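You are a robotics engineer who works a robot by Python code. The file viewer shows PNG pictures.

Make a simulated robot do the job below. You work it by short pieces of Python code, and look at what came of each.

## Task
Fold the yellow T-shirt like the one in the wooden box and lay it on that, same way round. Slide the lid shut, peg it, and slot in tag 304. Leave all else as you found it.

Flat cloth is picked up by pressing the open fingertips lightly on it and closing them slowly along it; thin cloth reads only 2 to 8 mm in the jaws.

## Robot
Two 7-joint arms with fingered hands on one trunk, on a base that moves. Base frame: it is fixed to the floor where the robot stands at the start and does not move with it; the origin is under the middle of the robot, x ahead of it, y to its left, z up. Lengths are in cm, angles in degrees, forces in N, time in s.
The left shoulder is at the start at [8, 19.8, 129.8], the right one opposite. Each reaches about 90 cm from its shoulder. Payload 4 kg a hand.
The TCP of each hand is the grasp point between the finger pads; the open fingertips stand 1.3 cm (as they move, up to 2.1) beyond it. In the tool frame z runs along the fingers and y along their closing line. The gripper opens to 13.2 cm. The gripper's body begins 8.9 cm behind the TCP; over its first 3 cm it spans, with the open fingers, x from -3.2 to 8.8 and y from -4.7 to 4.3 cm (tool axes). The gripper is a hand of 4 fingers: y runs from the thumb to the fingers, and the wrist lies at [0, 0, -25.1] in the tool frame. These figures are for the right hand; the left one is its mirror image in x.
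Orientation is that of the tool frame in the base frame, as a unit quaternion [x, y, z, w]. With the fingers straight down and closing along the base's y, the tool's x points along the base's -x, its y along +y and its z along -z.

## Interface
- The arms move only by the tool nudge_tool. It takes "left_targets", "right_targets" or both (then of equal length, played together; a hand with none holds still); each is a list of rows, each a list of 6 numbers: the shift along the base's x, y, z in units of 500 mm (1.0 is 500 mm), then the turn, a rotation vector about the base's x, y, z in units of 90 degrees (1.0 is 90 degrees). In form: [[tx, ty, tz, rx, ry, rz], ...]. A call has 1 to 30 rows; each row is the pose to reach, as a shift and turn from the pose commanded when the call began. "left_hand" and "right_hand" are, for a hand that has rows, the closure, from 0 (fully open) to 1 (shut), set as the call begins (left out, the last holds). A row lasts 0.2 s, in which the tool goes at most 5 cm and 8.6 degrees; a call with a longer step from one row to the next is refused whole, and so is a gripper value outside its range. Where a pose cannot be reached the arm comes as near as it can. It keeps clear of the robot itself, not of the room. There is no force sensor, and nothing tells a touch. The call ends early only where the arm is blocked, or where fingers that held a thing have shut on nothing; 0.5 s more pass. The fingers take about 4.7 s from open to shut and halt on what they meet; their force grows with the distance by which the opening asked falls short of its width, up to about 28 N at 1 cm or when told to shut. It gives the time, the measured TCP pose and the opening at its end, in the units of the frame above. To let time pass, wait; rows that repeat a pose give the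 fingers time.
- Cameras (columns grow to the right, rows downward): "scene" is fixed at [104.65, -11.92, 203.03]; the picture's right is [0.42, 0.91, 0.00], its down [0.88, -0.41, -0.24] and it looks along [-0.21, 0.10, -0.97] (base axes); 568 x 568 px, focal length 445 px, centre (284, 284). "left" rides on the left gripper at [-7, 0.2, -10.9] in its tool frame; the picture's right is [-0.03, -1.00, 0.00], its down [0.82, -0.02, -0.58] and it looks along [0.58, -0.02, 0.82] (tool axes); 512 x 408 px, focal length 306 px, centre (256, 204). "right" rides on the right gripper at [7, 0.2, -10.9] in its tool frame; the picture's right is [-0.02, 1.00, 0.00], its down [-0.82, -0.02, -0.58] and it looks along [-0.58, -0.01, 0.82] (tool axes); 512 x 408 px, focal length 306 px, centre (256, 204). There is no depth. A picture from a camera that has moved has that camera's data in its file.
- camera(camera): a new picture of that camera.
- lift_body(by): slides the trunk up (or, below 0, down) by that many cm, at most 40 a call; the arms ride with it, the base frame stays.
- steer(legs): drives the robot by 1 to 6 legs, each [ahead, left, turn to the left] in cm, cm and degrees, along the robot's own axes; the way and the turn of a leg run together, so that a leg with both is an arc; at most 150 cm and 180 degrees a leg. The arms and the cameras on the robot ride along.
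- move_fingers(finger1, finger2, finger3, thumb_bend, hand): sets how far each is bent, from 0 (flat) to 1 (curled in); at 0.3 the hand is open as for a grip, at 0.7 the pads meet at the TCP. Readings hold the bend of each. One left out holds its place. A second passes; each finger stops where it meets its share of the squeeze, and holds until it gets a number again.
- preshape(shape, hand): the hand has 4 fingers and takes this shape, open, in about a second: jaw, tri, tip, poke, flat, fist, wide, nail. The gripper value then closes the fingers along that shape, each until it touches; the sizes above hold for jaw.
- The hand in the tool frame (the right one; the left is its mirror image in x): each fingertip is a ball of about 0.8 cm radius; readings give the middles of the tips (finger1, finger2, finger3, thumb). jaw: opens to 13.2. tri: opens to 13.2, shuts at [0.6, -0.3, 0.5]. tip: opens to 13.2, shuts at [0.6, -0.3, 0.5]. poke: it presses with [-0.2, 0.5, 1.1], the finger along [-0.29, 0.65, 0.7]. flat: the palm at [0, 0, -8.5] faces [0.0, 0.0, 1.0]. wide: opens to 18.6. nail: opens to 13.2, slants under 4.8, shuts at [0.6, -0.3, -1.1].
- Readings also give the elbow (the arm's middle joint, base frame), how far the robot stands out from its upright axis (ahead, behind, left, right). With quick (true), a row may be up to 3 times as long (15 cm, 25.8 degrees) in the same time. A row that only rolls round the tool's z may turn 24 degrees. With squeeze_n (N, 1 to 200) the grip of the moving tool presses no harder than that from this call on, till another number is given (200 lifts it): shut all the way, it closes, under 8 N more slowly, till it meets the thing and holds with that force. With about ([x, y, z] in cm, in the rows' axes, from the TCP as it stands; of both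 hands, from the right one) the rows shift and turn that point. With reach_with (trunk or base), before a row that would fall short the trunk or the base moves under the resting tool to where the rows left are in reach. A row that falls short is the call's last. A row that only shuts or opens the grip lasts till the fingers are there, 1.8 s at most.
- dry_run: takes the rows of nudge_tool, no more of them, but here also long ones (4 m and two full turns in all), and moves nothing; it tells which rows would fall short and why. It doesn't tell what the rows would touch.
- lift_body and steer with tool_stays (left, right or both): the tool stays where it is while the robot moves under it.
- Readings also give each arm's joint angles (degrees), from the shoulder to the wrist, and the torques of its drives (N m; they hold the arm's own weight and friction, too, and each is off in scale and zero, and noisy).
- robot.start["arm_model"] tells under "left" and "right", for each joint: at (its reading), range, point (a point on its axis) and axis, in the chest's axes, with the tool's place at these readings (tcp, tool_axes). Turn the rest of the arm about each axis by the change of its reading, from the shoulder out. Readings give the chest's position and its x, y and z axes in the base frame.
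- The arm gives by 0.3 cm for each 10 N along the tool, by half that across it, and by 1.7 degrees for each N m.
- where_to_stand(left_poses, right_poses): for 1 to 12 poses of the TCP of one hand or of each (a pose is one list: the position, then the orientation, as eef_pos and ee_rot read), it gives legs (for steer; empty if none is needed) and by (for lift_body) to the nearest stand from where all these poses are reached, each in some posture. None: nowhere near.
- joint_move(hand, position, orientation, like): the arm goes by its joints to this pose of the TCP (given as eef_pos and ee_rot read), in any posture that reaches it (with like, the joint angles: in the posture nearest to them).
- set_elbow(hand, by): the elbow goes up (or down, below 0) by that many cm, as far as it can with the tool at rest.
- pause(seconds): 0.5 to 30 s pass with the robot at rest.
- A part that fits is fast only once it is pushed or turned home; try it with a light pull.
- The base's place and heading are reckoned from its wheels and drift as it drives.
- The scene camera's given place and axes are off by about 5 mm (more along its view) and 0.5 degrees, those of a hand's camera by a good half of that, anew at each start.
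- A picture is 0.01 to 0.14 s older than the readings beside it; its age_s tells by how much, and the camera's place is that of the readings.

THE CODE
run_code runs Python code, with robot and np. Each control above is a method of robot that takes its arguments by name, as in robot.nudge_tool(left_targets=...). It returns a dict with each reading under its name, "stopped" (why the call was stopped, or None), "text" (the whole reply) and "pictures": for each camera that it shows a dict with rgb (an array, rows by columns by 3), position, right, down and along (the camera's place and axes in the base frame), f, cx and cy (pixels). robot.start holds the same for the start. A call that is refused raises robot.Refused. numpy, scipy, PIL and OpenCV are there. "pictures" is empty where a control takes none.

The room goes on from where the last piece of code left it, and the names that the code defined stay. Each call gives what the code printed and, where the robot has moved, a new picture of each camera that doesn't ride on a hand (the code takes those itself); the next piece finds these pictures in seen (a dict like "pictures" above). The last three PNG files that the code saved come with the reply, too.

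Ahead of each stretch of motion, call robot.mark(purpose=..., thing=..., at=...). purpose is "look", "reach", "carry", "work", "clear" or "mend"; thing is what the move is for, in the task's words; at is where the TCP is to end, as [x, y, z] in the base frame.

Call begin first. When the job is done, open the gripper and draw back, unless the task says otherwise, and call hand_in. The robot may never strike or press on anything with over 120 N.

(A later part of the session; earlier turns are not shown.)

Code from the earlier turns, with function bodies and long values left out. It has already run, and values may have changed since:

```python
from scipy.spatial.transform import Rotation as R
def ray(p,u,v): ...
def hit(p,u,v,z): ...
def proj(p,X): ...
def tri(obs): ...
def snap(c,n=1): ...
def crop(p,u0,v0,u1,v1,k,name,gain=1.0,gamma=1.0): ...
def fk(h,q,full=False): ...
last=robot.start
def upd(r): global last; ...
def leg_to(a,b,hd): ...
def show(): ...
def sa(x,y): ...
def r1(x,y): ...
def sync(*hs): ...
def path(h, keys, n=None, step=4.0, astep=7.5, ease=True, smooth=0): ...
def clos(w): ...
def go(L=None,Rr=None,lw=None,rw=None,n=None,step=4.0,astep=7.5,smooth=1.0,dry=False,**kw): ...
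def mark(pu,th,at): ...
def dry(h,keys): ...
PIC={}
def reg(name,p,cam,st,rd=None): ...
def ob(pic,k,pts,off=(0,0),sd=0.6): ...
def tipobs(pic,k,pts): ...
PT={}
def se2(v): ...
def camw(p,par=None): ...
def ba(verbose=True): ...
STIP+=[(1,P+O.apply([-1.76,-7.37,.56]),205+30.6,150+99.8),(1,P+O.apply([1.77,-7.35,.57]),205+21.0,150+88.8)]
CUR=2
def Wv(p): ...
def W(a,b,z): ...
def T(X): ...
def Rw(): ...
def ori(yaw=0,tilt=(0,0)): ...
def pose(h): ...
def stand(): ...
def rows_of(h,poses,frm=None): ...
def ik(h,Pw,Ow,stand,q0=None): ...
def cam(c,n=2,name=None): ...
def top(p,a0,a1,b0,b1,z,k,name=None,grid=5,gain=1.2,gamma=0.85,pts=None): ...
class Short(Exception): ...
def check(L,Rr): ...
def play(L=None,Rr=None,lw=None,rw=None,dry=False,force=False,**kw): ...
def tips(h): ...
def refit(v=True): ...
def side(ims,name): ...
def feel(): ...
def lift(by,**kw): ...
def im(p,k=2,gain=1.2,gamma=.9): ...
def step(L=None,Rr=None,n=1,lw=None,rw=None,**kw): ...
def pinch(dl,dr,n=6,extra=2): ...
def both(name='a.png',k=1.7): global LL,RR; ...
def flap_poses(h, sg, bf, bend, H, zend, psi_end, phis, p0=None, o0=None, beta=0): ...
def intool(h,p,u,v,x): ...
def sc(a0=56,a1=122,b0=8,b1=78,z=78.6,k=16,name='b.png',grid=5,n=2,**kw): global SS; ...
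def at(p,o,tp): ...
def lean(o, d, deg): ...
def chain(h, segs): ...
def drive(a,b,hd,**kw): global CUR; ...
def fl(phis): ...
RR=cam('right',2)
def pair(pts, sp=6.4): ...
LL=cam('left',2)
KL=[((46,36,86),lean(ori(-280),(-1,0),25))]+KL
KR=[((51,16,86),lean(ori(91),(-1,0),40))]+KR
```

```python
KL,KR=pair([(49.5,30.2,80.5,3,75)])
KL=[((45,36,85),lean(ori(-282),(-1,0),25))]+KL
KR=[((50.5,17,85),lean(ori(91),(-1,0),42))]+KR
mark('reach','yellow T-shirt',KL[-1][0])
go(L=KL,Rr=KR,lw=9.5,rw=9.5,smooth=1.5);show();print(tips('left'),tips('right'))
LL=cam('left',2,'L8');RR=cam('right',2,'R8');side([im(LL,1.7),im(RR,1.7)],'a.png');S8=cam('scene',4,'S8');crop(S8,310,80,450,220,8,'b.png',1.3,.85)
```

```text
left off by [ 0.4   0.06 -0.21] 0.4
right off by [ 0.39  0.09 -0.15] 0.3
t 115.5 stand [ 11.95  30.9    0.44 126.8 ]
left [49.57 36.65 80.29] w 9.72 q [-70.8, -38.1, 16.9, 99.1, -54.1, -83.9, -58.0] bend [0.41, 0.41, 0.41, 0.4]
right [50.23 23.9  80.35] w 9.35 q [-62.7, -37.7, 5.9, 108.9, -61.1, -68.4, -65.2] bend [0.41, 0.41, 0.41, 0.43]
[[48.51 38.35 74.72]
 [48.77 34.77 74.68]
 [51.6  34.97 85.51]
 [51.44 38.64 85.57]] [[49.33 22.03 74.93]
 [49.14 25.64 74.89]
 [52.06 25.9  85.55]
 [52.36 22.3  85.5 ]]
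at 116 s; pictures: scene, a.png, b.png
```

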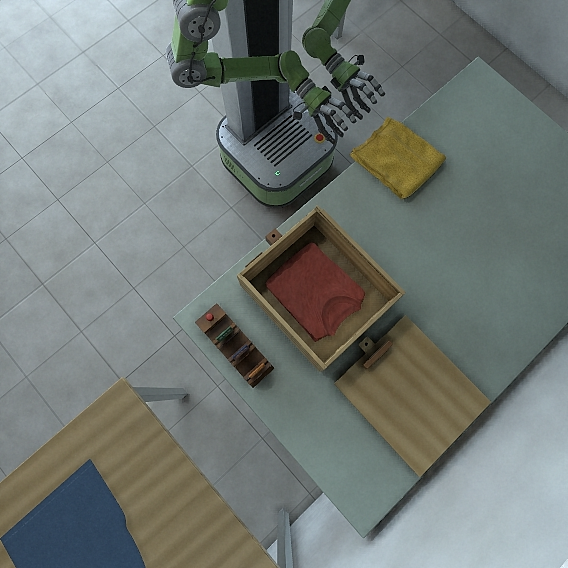

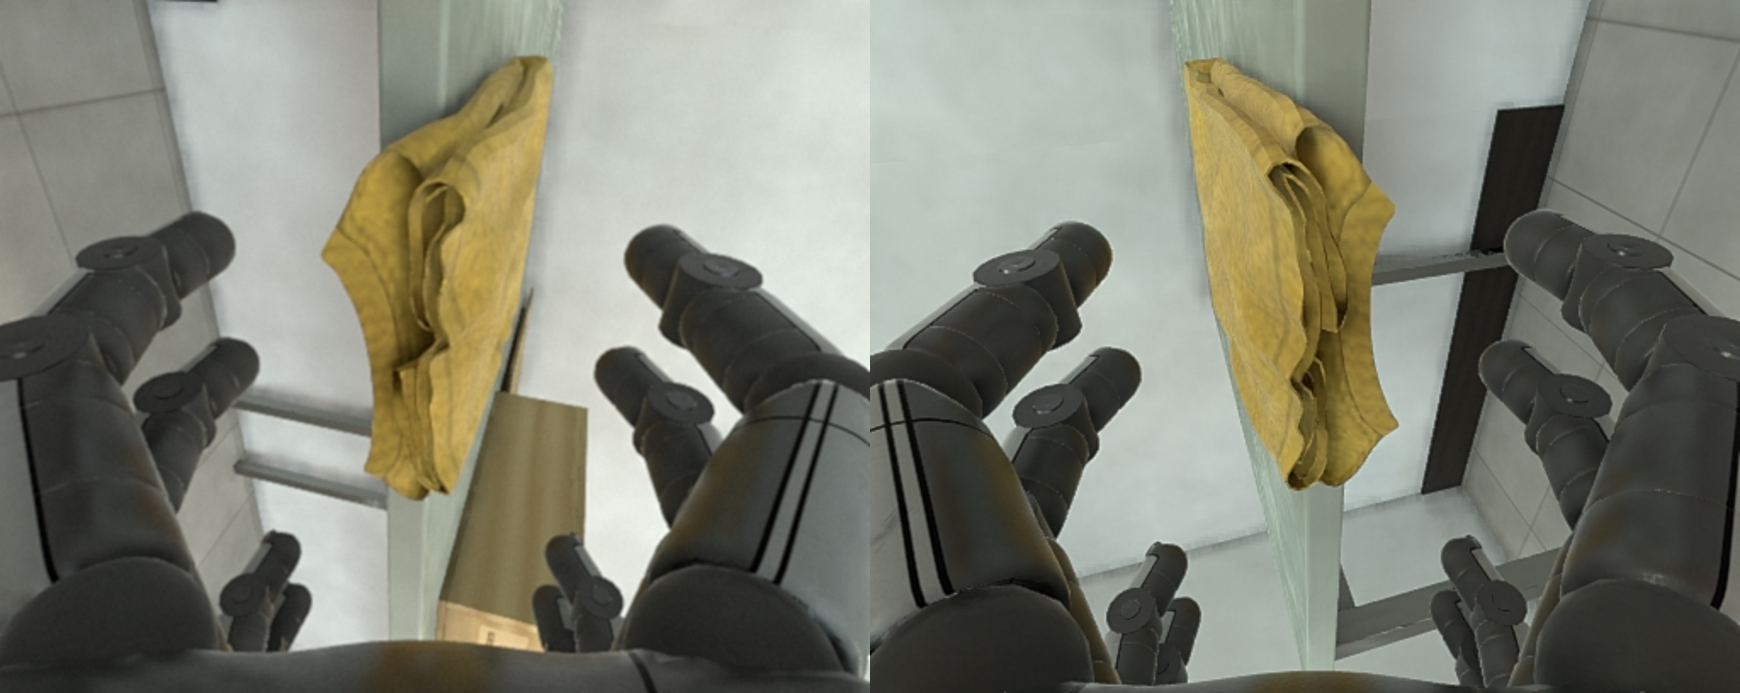

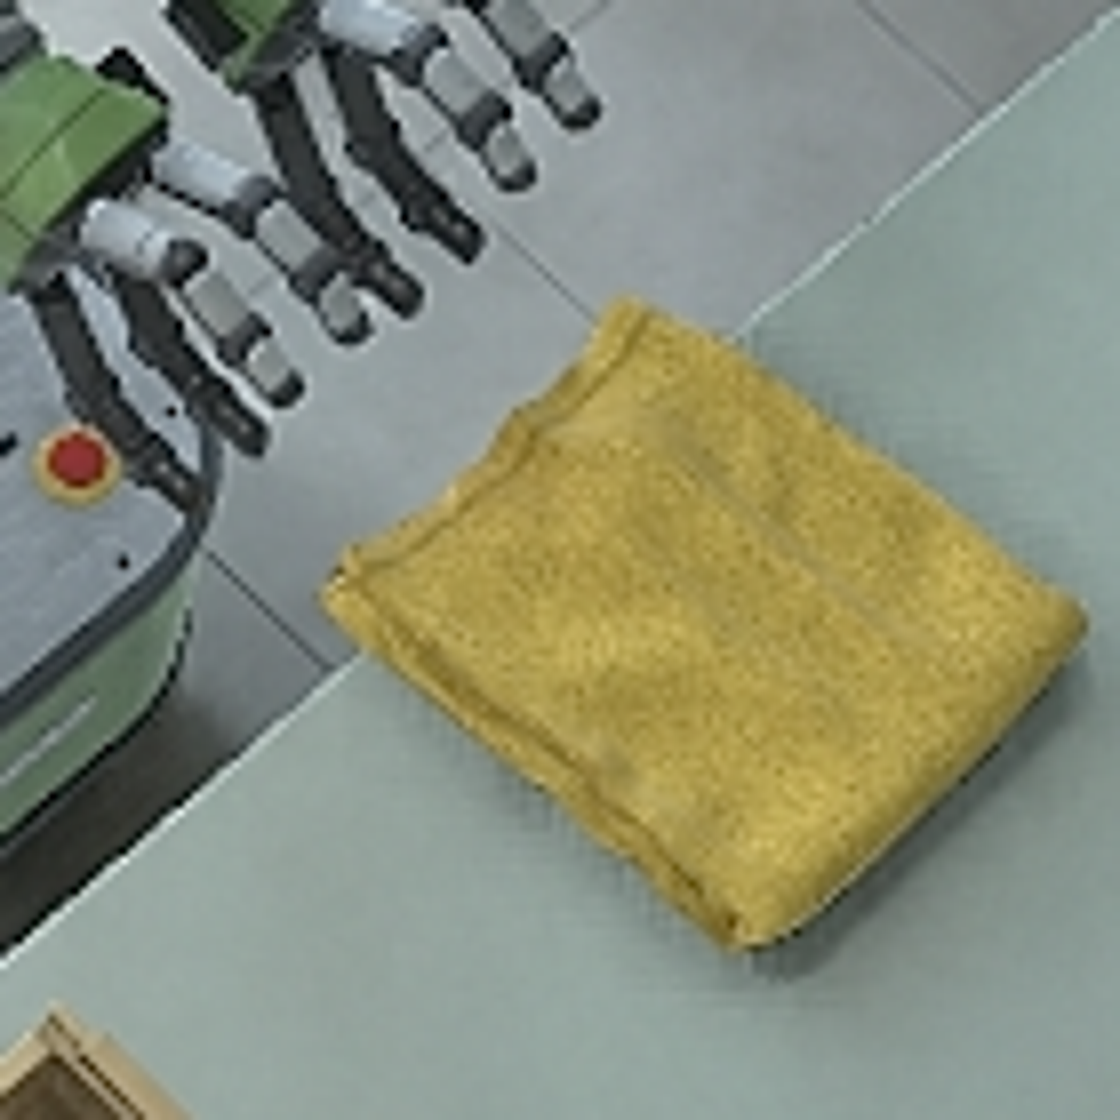

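```python
def stips(h,k,off,pts):
    P=np.array(last[h+'_eef_pos']);O=R.from_quat(last[h+'_ee_rot']);f=np.array(last[h+'_fingertips'])
    for i,(x,y) in pts.items(): STIP.append((CUR,P+O.apply(f[i]),off[0]+x/k,off[1]+y/k))
stips('right',8,(310,80),{3:(283,388),2:(347,325),0:(190,493),1:(252,437)});stips('left',8,(310,80),{2:(515,172),3:(580,108),1:(405,298),0:(466,246)})
refit();show()
LL=camw(PIC['L8']);RR=camw(PIC['R8'])
def lr(l,r,k=1.7,w=870): return tri([(LL,l[0]/k,l[1]/k),(RR,(r[0]-w)/k,r[1]/k)])
for n,(l,r) in dict(tipL=((322,256),(1398,428)),tipR=((365,470),(1395,207)),hemL=((440,182),(1295,489)),hemR=((440,491),(1284,166)),shL=((392,153),(1335,486)),shR=((415,498),(1312,127))).items(): print(n,*lr(l,r))
def ona(p,u,v,a):
    o,d=ray(p,u,v);return o+d*(a-o[0])/d[0]
print([ona(LL,u/1.7,v/1.7,60) for u,v in [(380,60),(437,20),(388,600),(424,600)]],[ona(RR,(u-870)/1.7,v/1.7,60) for u,v in [(1370,30),(1312,20),(1338,600),(1312,600)]])
```

```text
cost 22.802219291512976 zt [78.21] +- 0.17066546424676707
  res R4 slL [-1.16 -2.  ]
  tip R3 [-2.86 -1.93]
  stip 1 [ 0.14 -0.53]
  stip 1 [0.68 0.32]
  stip 4 [ 0.24 -0.1 ]
  stip 4 [ 0.23 -0.17]
  stip 4 [ 0.1 -0.1]
  stip 4 [ 0.02 -0.11]
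  stip 4 [-0.33  0.22]
  stip 4 [-0.22  0.67]
  stip 4 [0.16 0.14]
  stip 4 [-0.21 -0.39]
{'scene': array([-0.78, -0.02, -0.05, -0.17,  0.33,  0.  ]), 'left': array([ 0.31, -0.06, -0.38, -0.31, -0.14, -0.18]), 'right': array([ 0.03,  0.11, -0.21,  0.34, -0.22,  0.05]), 'zt': array([78.21]), 'st0': array([-0.41,  0.32,  0.27]), 'st1': array([-1.52,  0.27, -0.13]), 'st2': array([-1.33, -0.17, -0.27]), 'st3': array([-1.48, -0.06, -0.36]), 'st4': array([-1.61, -0.01, -0.44])}
t 115.5 stand [ 11.76  30.99   0.26 126.8 ]
left [49.39 36.62 80.29] w 9.72 q [-70.8, -38.1, 16.9, 99.1, -54.1, -83.9, -58.0] bend [0.41, 0.41, 0.41, 0.4]
right [50.01 23.86 80.35] w 9.35 q [-62.7, -37.7, 5.9, 108.9, -61.1, -68.4, -65.2] bend [0.41, 0.41, 0.41, 0.43]
tipL [55.66 35.16 74.35] [array([-0.3,  0. ]), array([-0.2, -0. ])]
tipR [55.7  23.66 75.63] [array([-0.7,  0.1]), array([-0.9, -0. ])]
hemL [55.91 38.47 79.26] [array([5.5, 0.4]), array([ 3.7, -0.1])]
hemR [56.77 22.18 79.34] [array([-0.8, -0. ]), array([-1.2,  0.1])]
shL [56.1  39.21 77.25] [array([1.8, 0. ]), array([1.2, 0.1])]
shR [56.9  21.07 78.13] [array([1.2, 0. ]), array([ 1.9, -0. ])]
[array([60.  , 41.66, 75.33]), array([60.  , 43.06, 77.56]), array([60.  ,  4.9 , 75.16]), array([60.  ,  6.25, 78.03])] [array([60.  , 18.77, 75.18]), array([60.  , 18.37, 77.34]), array([60.  , 60.09, 75.45]), array([60.  , 58.85, 77.72])]
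at 116 s; pictures: none, as the robot has not moved
```

```python
sync()
oL=lean(ori(-268),(-1,-.035),75);oR=lean(ori(92),(-1,-.035),75);tp=[0,0,.55]
mark('reach','yellow T-shirt',(58.5,36.6,79.8))
go(L=[at((53,36.6,78.3),oL,tp),at((58.6,36.6,78.2),oL,tp)],Rr=[at((53.3,24.2,78.4),oR,tp),at((58.8,24.3,78.4),oR,tp)],n=7,smooth=.5)
print(tips('left'),tips('right'));both()
```

```text
[[57.04 38.32 72.78]
 [57.27 34.75 72.73]
 [60.16 34.9  83.55]
 [60.03 38.57 83.62]] [[57.34 22.35 73.08]
 [57.2  25.96 73.04]
 [60.15 26.17 83.7 ]
 [60.41 22.57 83.64]]
at 118 s; pictures: scene, a.png
```

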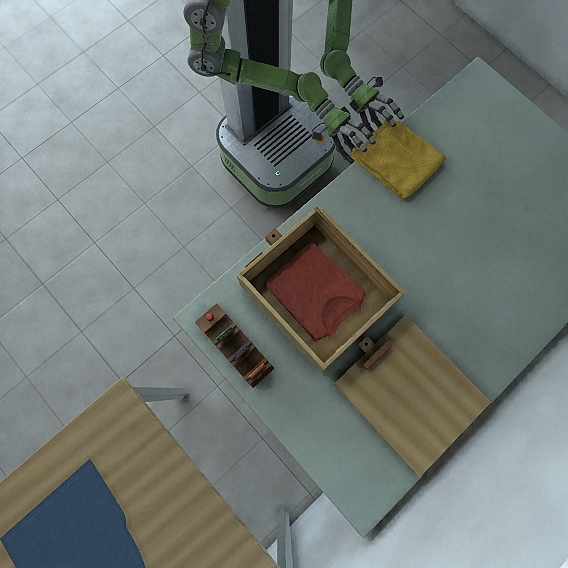

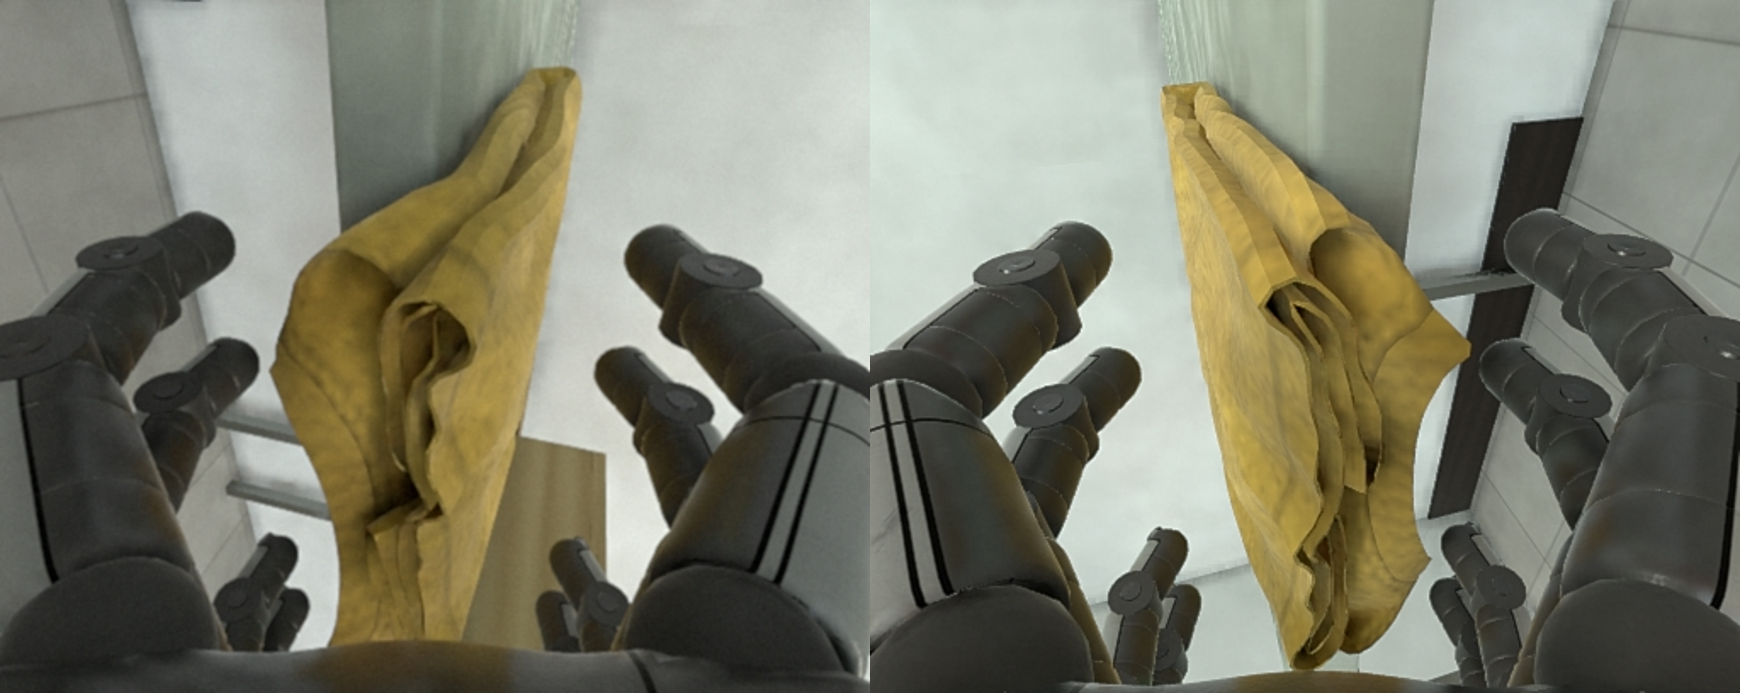

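```python
mark('work','yellow T-shirt',(58.7,36.6,79.9))
L=chain('left',[([at((58.9,36.6,78.9),oL,tp)],8),([at((59.2,36.6,79.7),oL,tp)],8),([at((59.2,36.6,79.71),oL,tp)],3)])
Rr_=chain('right',[([at((59.05,24.3,79.0),oR,tp)],8),([at((59.4,24.3,79.8),oR,tp)],8),([at((59.4,24.3,79.81),oR,tp)],3)])
play(L,Rr_,0,0);feel();both();sc(44,96,4,56,k=20);
```

```text
left cmd [58.67 36.58 79.85] is [58.66 36.59 79.86] tipz [79.16 79.09 80.74 80.73] w 0.0 tq [-0.5, 1.79, 7.26, 6.1, -0.89, -0.2, -0.02] ft [ 0.6   0.47  0.65  0.54 -1.1   0.69 -1.08  0.66]
right cmd [58.87 24.28 79.95] is [58.88 24.25 79.86] tipz [79.02 79.1  80.74 80.76] w 0.0 tq [-0.25, -0.4, 1.63, 6.39, -0.5, -0.03, -0.34] ft [ 0.7   0.65  0.63  0.59 -1.11  0.75 -1.09  0.6 ]
at 126 s; pictures: scene, a.png, b.png
```

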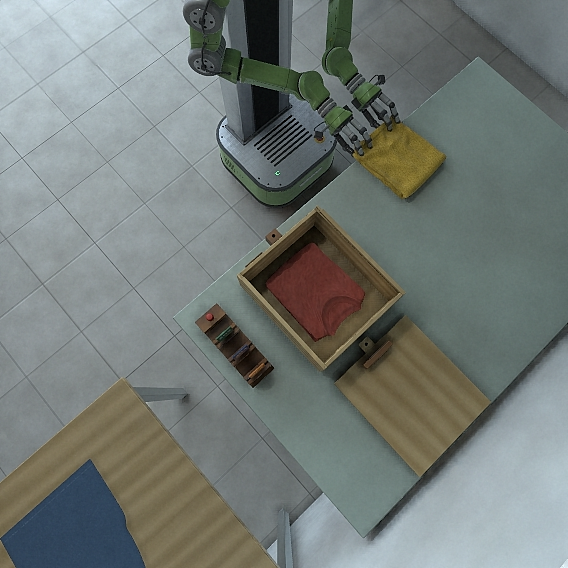

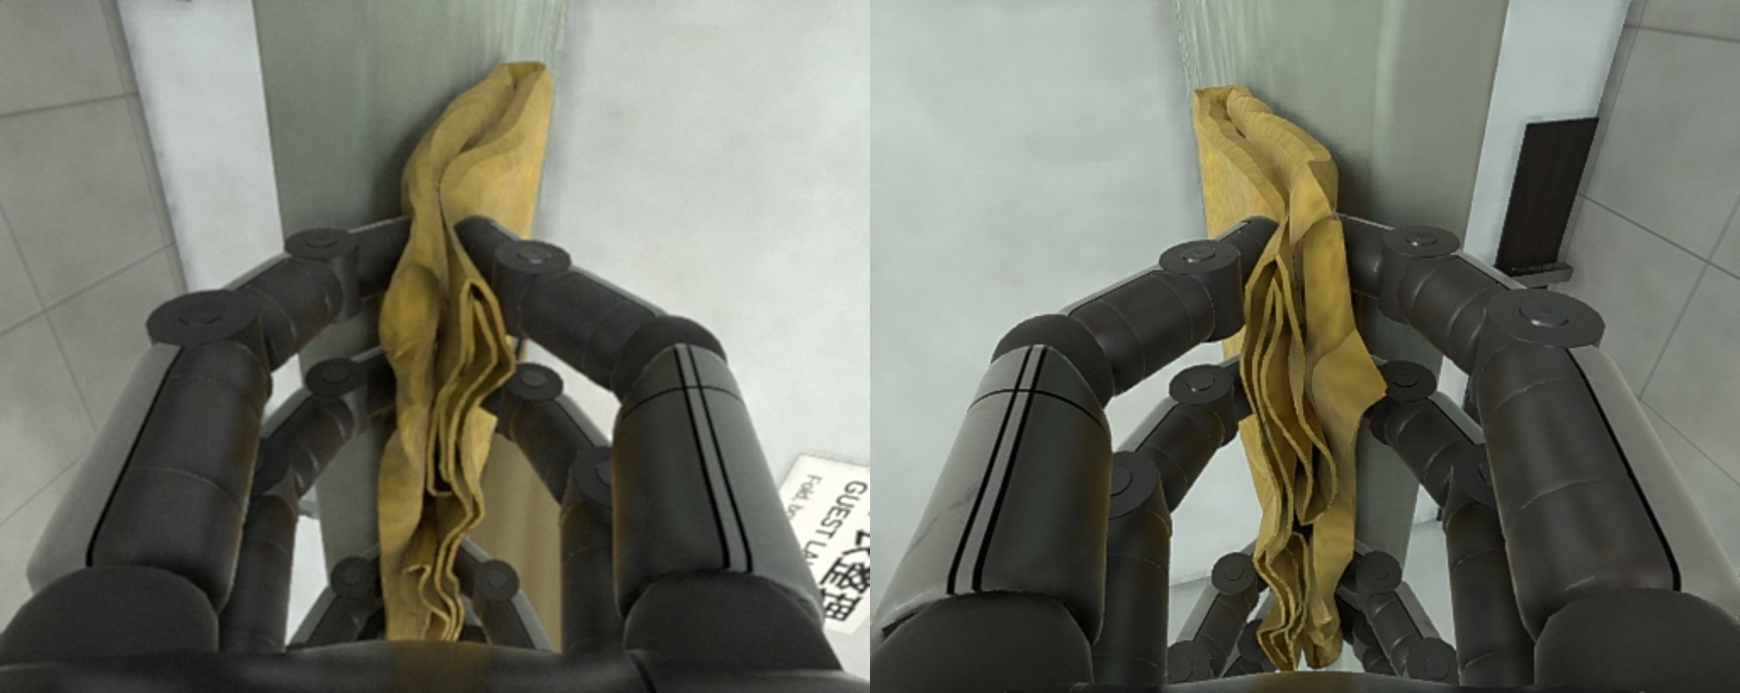

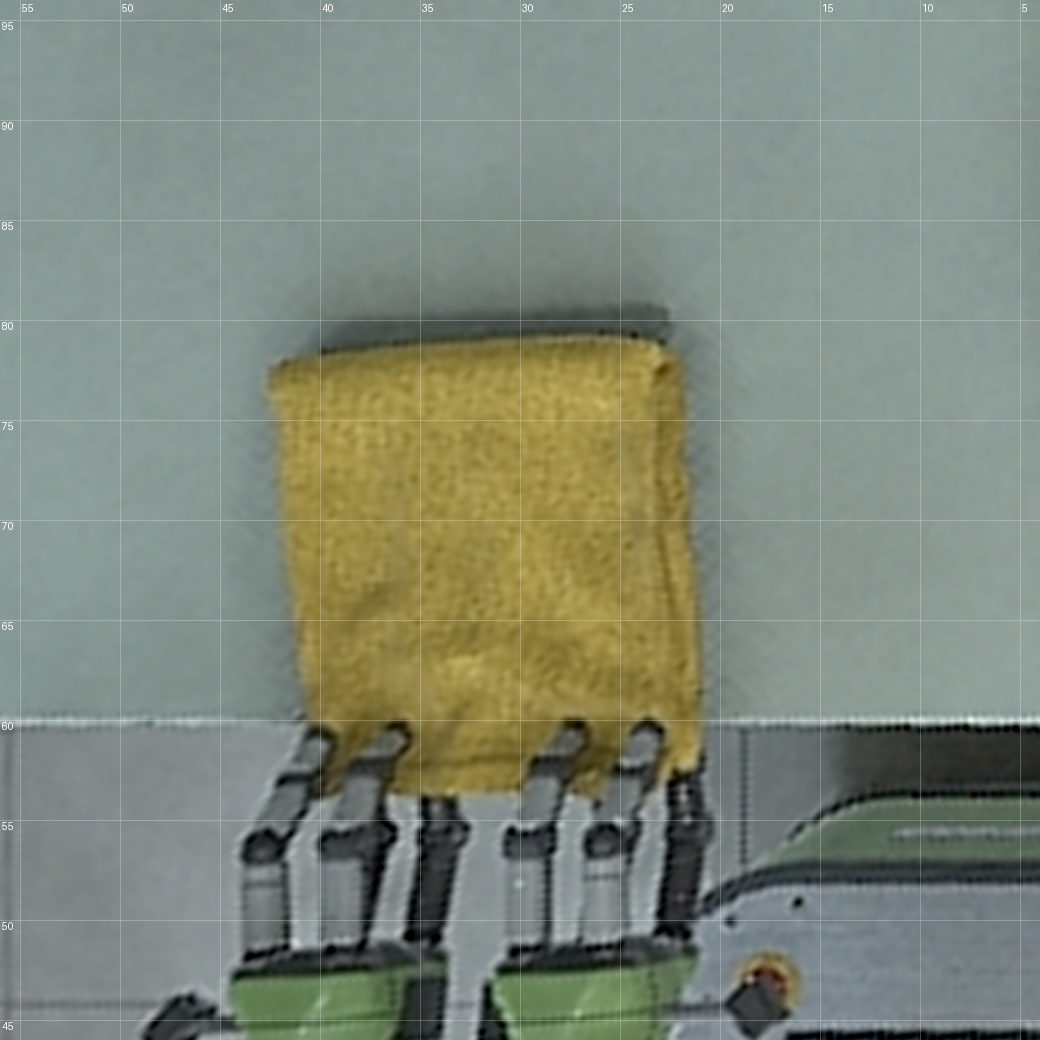

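```python
def pp(pts,sp=6.2):
    # pts: (a,b,z of the pinch, yaw, lean)
    L,Q=pair(pts,sp);return [at(p,o,tp) for p,o in L],[at(p,o,tp) for p,o in Q]
liftK=[(59.8,30.45,84,1.5,70),(63,30.5,93,2,55),(63.5,30.5,102,2.3,38)]
KL,KR=pp(liftK);go(L=KL,Rr=KR,dry=True)
s=stand()
for st in [22,26]:
    d=s[0]-st
    lay=[(71.5+d,30.5,102,2.3,35),(74+d,30.5,99.5,2.3,30),(82+d,30.5,96,2.3,18),(87.5+d,30.5,90,2.3,6),(89.3+d,30.5,84.5,2.3,0)]
    KL,KR=pp(liftK+lay);go(L=KL,Rr=KR,dry=True)
```

```text
8 rows: every row is in reach
16 rows: every row is in reach
18 rows: every row is in reach
at 126 s; pictures: scene
```

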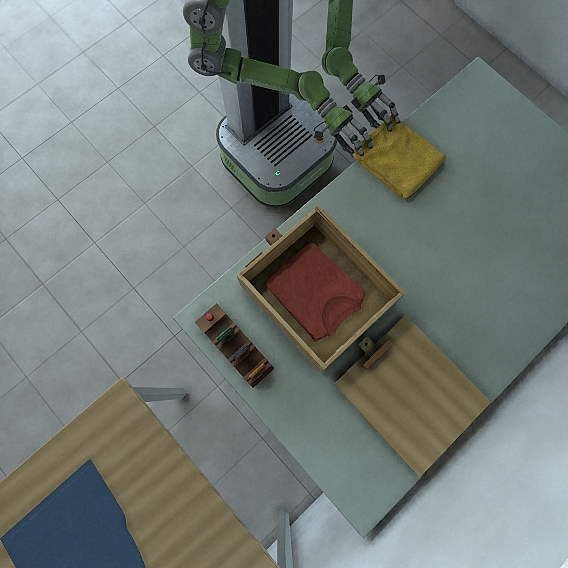

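```python
KL,KR=pp(liftK)
mark('carry','yellow T-shirt',(73,-10.8,116))
go(L=KL,Rr=KR,step=2.2,astep=4,smooth=.7)
lift(13.5);show();both();S9=cam('scene',2);crop(S9,290,40,470,220,6,'b.png',1.3,.85)
```

```text
chest 127.12 -> 140.39
t 131.9 stand [ 11.76  30.99   0.26 140.39]
left [ 62.9   36.66 115.88] w 0.0 q [-28.5, -24.2, 70.2, 90.8, 27.0, -128.1, -113.4] bend [0.7, 0.7, 0.68, 0.69]
right [ 63.5   24.24 115.84] w 0.0 q [-23.8, -18.7, 60.0, 99.5, 34.1, -131.3, -118.3] bend [0.7, 0.7, 0.69, 0.69]
at 132 s; pictures: scene, a.png, b.png
```

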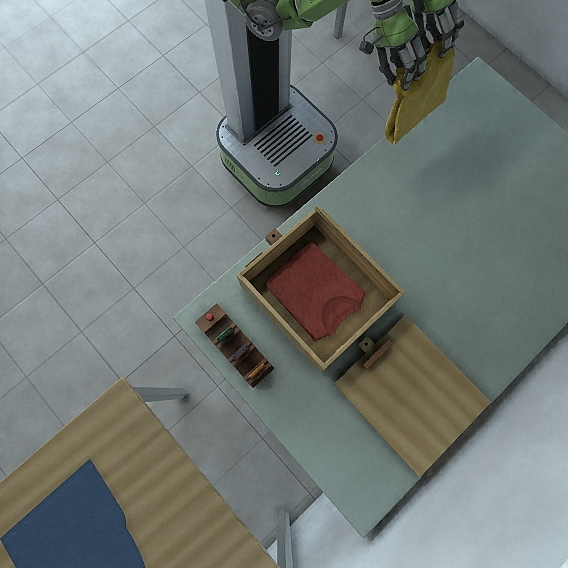

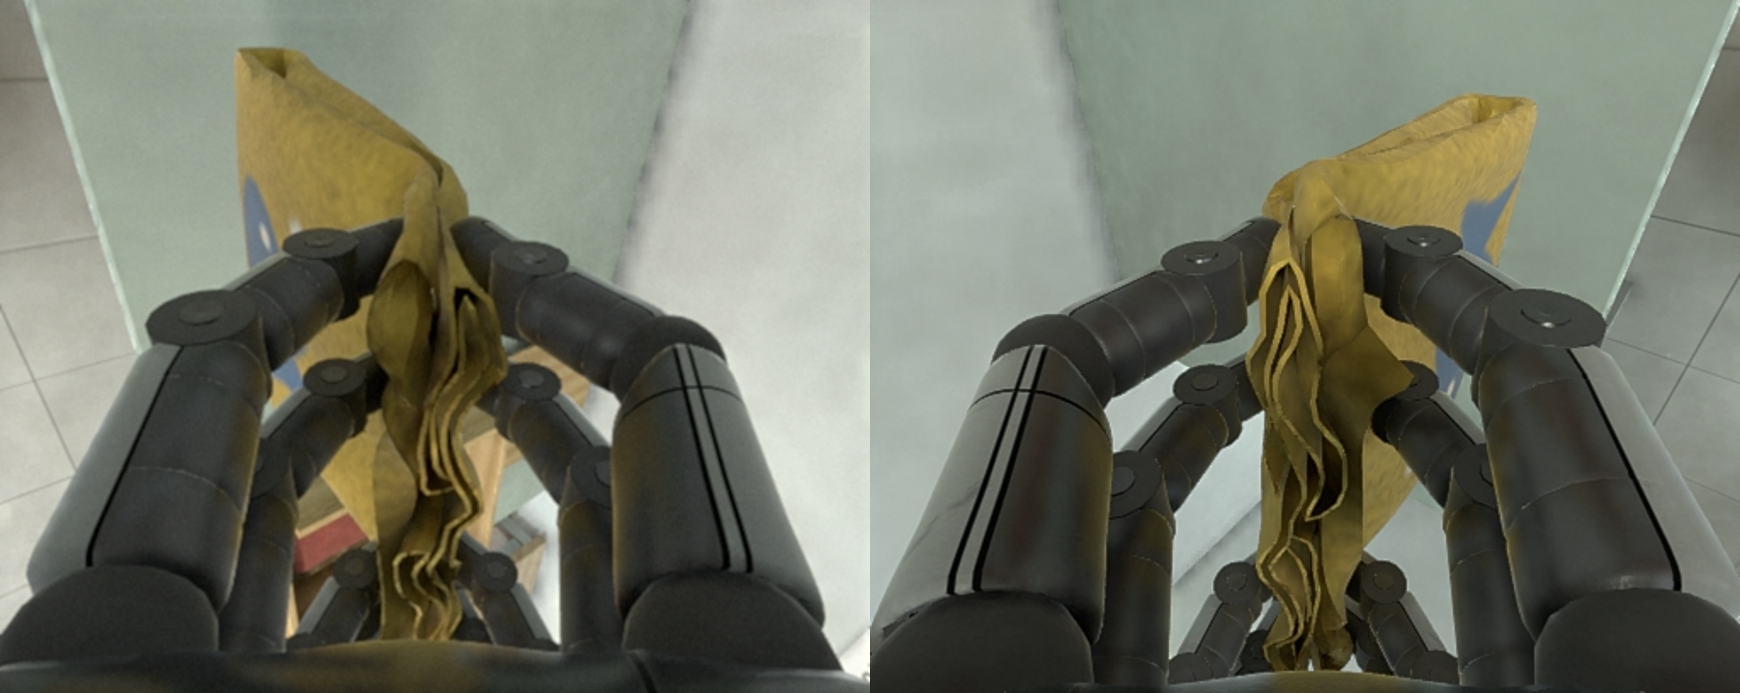

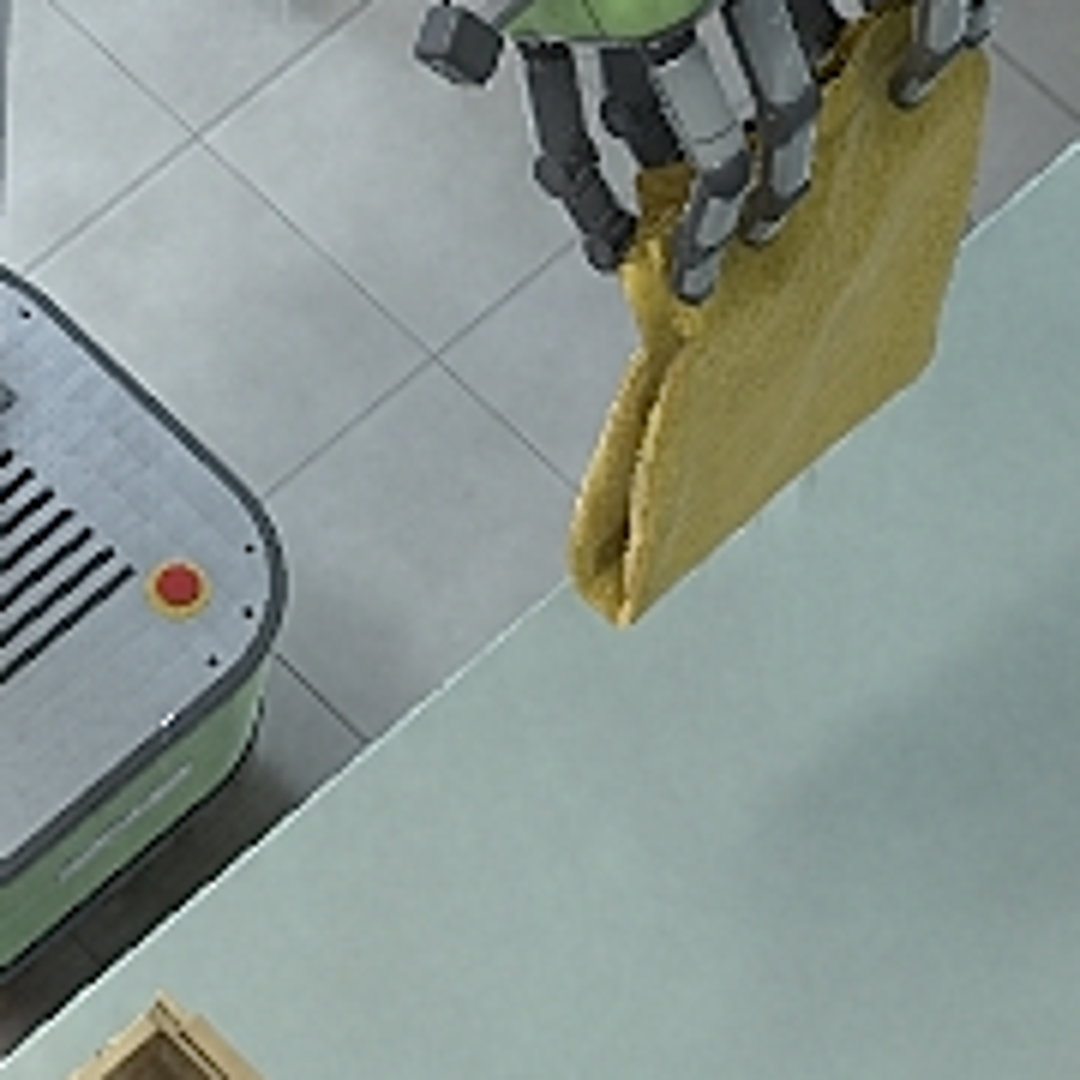

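```python
print(tri([(RR,(1500-870)/1.7,96/1.7),(S9,290+598/6,40+605/6)]),tri([(LL,290/1.7,50/1.7),(S9,290+928/6,40+368/6)]))
mark('carry','yellow T-shirt',(72,-10.8,116))
drive(20,-16.7,0.2)
robot.pause(seconds=0.5)
LL=cam('left',2,'L10');RR=cam('right',2,'R10');side([im(LL,1.7),im(RR,1.7)],'a.png');S10=cam('scene',3,'S10');crop(S10,190,150,410,370,5,'b.png',1.3,.85)
```

```text
(array([66.72, 22.28, 96.43]), [array([-0.8,  0.9]), array([-0.3,  0.1])]) (array([68.52, 41.22, 97.43]), [array([ 2.1, -1.7]), array([-0.9,  0. ])])
[]
t 135.6 stand [ 20.17 -17.11   0.46 140.39]
left [ 71.24 -10.75 115.99] w 0.0 q [-28.4, -24.0, 70.6, 90.3, 27.4, -128.7, -113.1] bend [0.7, 0.7, 0.68, 0.69]
right [ 71.92 -23.19 115.91] w 0.0 q [-23.5, -18.7, 60.4, 99.2, 34.8, -131.7, -118.1] bend [0.7, 0.7, 0.69, 0.69]
at 136 s; pictures: scene, a.png, b.png
```

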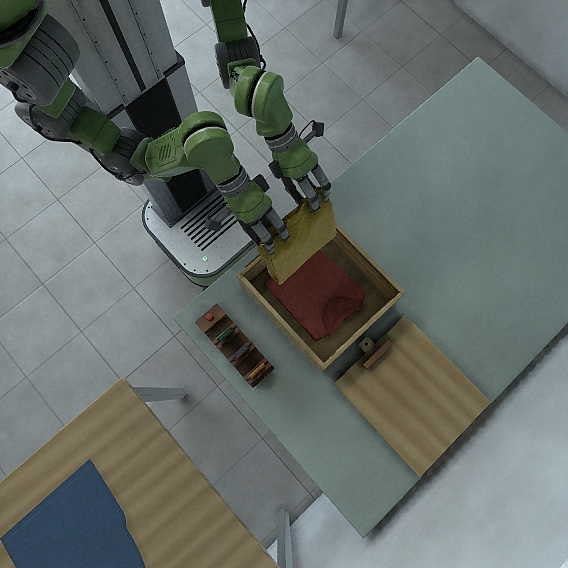

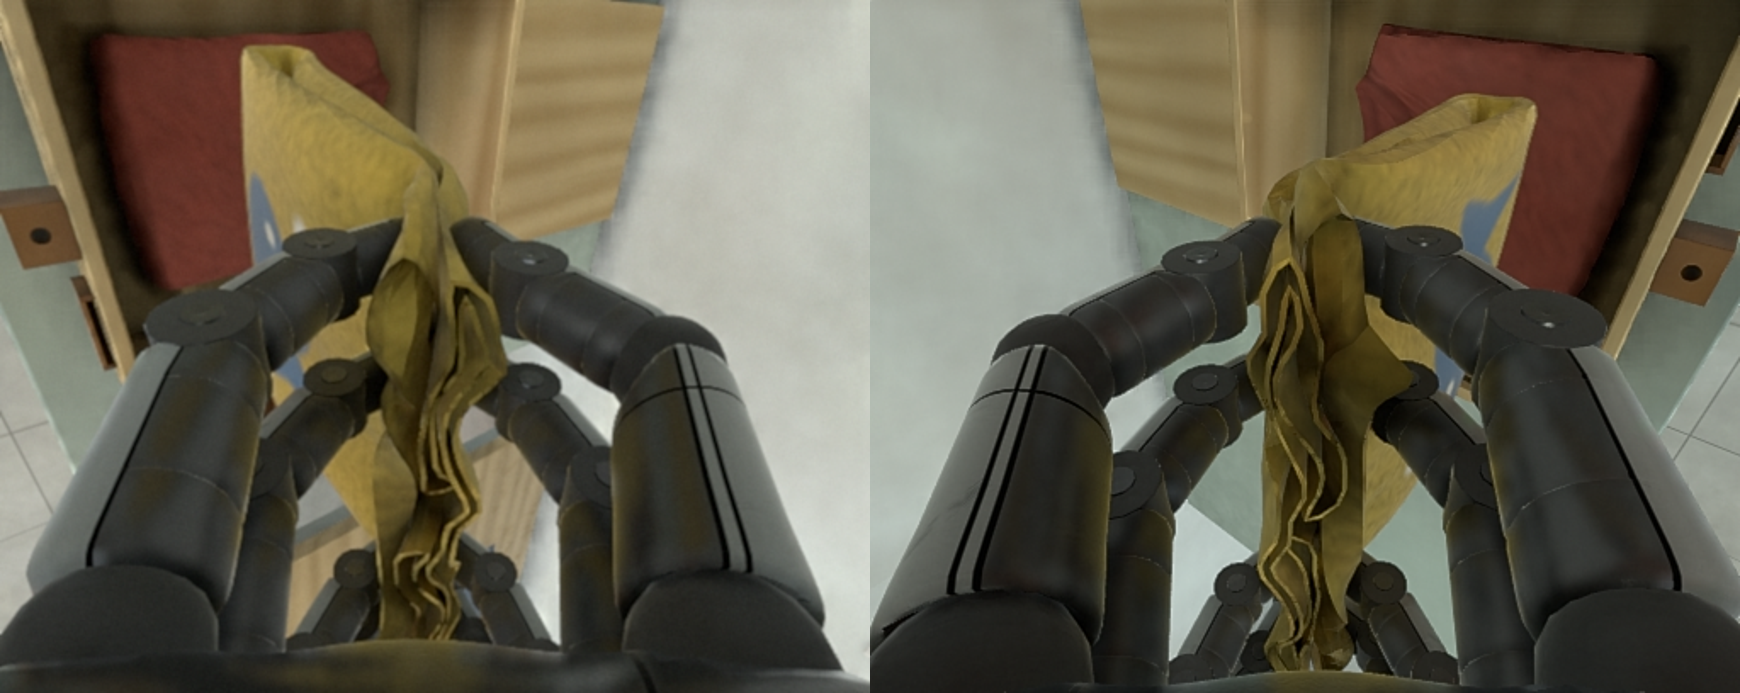

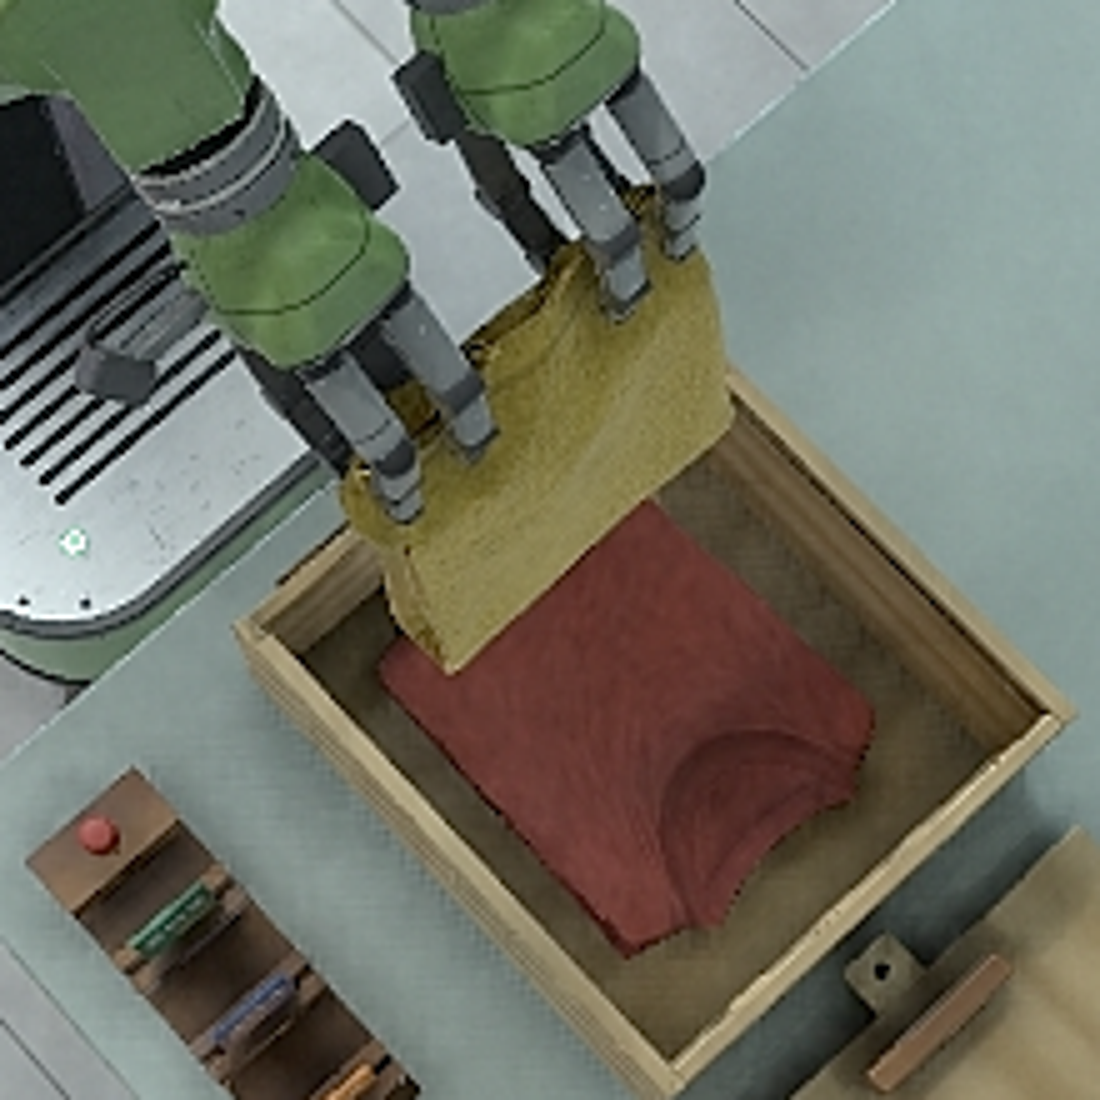

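```python
ob('L10',1.7,dict(hole=(40,235),colL=(388,85)));ob('R10',1.7,dict(hole=(820,272),colR=(486,88)))
ob('L10',1.7,dict(redNL=(90,42),redNR=(163,290)),sd=1.5);ob('R10',1.7,dict(redNR=(787,58)),sd=1.5);ob('S10',5,dict(redNR=(378,672)),(190,150),1.);ob('S0',7,dict(redNL=(620,335),redNR=(290,620)),(225,195),1.)
refit();show();print({n:PT[n] for n in ['hole','colL','colR','redNL','redNR']})
LL=camw(PIC['L10']);RR=camw(PIC['R10']);S10=camw(PIC['S10'])
print(tri([(RR,(1462-870)/1.7,98/1.7),(S10,190+452/5,150+672/5)]),tri([(LL,303/1.7,50/1.7),(S10,190+731/5,150+415/5)]))
print([hit(RR,(u-870)/1.7,v/1.7,96.5) for u,v in [(1462,98),(1534,102)]],[hit(LL,u/1.7,v/1.7,97) for u,v in [(303,50),(244,48)]])
```

```text
cost 29.652468925352466 zt [78.18] +- 0.14582829390158972
  res R1 colL [-1.22  0.09]
  res R4 slL [-1.27 -2.14]
  res S0 redNL [-1.74 -0.05]
  tip R3 [0.7  2.52]
  tip R3 [-2.59 -1.22]
  stip 1 [ 0.17 -0.51]
  stip 1 [0.7  0.32]
  stip 4 [ 0.19 -0.1 ]
  stip 4 [ 0.2  -0.18]
  stip 4 [ 0.06 -0.06]
  stip 4 [-0.01 -0.07]
  stip 4 [-0.33  0.19]
  stip 4 [-0.2   0.64]
  stip 4 [0.16 0.16]
  stip 4 [-0.2  -0.37]
{'scene': array([-0.75,  0.  ,  0.17, -0.13,  0.29, -0.02]), 'left': array([ 0.29,  0.01, -0.4 , -0.07, -0.12, -0.13]), 'right': array([ 0.01,  0.13, -0.25,  0.52, -0.17,  0.07]), 'zt': array([78.18]), 'st0': array([-0.33,  0.27,  0.26]), 'st1': array([-1.47,  0.27, -0.18]), 'st2': array([-1.33, -0.35, -0.22]), 'st3': array([-1.49, -0.2 , -0.34]), 'st4': array([-1.63, -0.13, -0.43]), 'st5': array([-1.72, -0.53, -0.59])}
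t 135.6 stand [ 20.01 -17.69   0.31 140.39]
left [ 71.09 -11.46 115.99] w 0.0 q [-28.4, -24.0, 70.6, 90.3, 27.4, -128.7, -113.1] bend [0.7, 0.7, 0.68, 0.69]
right [ 71.74 -23.91 115.91] w 0.0 q [-23.5, -18.7, 60.4, 99.2, 34.8, -131.7, -118.1] bend [0.7, 0.7, 0.69, 0.69]
{'hole': array([ 64.01, -17.11,  89.54]), 'colL': array([ 93.88, -11.34,  79.68]), 'colR': array([ 94.23, -22.09,  79.42]), 'redNL': array([70.38, -8.23, 80.25]), 'redNR': array([ 70.71, -26.5 ,  80.44])}
(array([ 76.48, -26.  ,  97.17]), [array([ 0. , -0.3]), array([ 0.1, -0.1])]) (array([76.42, -7.13, 98.77]), [array([-0.8,  1.4]), array([ 0.5, -0.1])])
[array([ 76.76, -25.84,  96.5 ]), array([ 73.13, -26.12,  96.5 ])] [array([77.33, -7.18, 97.  ]), array([74.33, -7.12, 97.  ])]
at 136 s; pictures: none, as the robot has not moved
```

```python
lay=[(69.5,-18.2,104,2.3,30),(70,-18.2,100.8,2.3,24),(76,-17.8,99.3,2.3,12),(82,-17.3,95.8,2.3,0),(86.3,-17,90.5,2.3,-9),(88,-16.9,85.5,2.3,-14)]
for da,dz in [(11,6),(11,9),(13,7)]:
    KL,KR=pp([(71.8-da,-17.7,115.5,2.3,38)]+[(a-da,b,z+dz,y,l) for a,b,z,y,l in lay]);print(da,dz);go(L=KL,Rr=KR,dry=True)
```

```text
11 6
15 rows: every row is in reach
11 9
14 rows: every row is in reach
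13 7
15 rows: every row is in reach
at 136 s; pictures: scene
```

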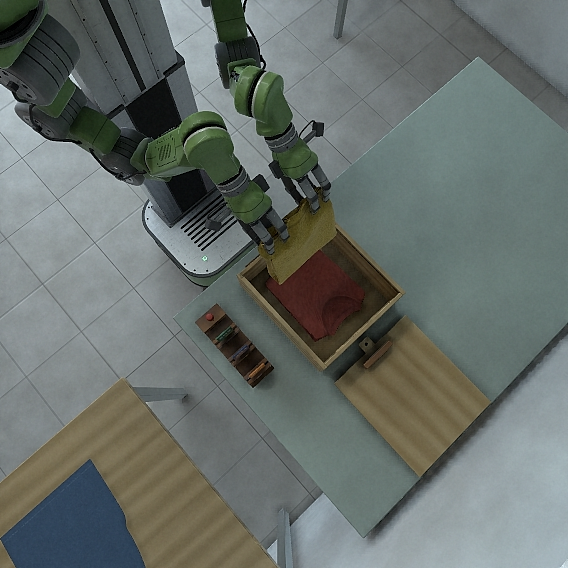

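```python
mark('carry','yellow T-shirt',(69.3,-12,103))
drive(31,-17.5,0.3,tool_stays='both')
lift(-9)
KL,KR=pp([(69.8,-18.2,102.3,2.3,26)]);go(L=KL,Rr=KR,step=1.5,astep=3)
LL=cam('left',2,'L11');RR=cam('right',2,'R11');side([im(LL,1.7,1.5),im(RR,1.7,1.5)],'a.png');S11=cam('scene',3,'S11');crop(S11,220,180,410,370,6,'b.png',1.5,.8);show()
```

```text
[]
t 139.5 stand [ 31.14 -17.68   0.51 140.39]
left [ 71.2  -11.82 116.03] w 0.0 q [-42.0, -46.1, 75.1, 108.7, 24.7, -136.3, -99.5] bend [0.7, 0.7, 0.68, 0.69]
right [ 71.84 -24.27 115.92] w 0.0 q [-35.2, -40.2, 64.8, 117.7, 31.9, -138.0, -106.9] bend [0.7, 0.7, 0.69, 0.69]
chest 140.39 -> 131.59
t 142.9 stand [ 31.14 -17.68   0.51 131.59]
left [ 69.29 -12.06 102.75] w 0.0 q [-38.0, -49.9, 80.4, 100.3, 37.5, -141.1, -94.1] bend [0.7, 0.7, 0.68, 0.69]
right [ 69.77 -24.39 102.77] w 0.0 q [-31.9, -45.7, 72.8, 107.5, 44.3, -145.0, -99.7] bend [0.7, 0.69, 0.69, 0.69]
at 144 s; pictures: scene, a.png, b.png
```

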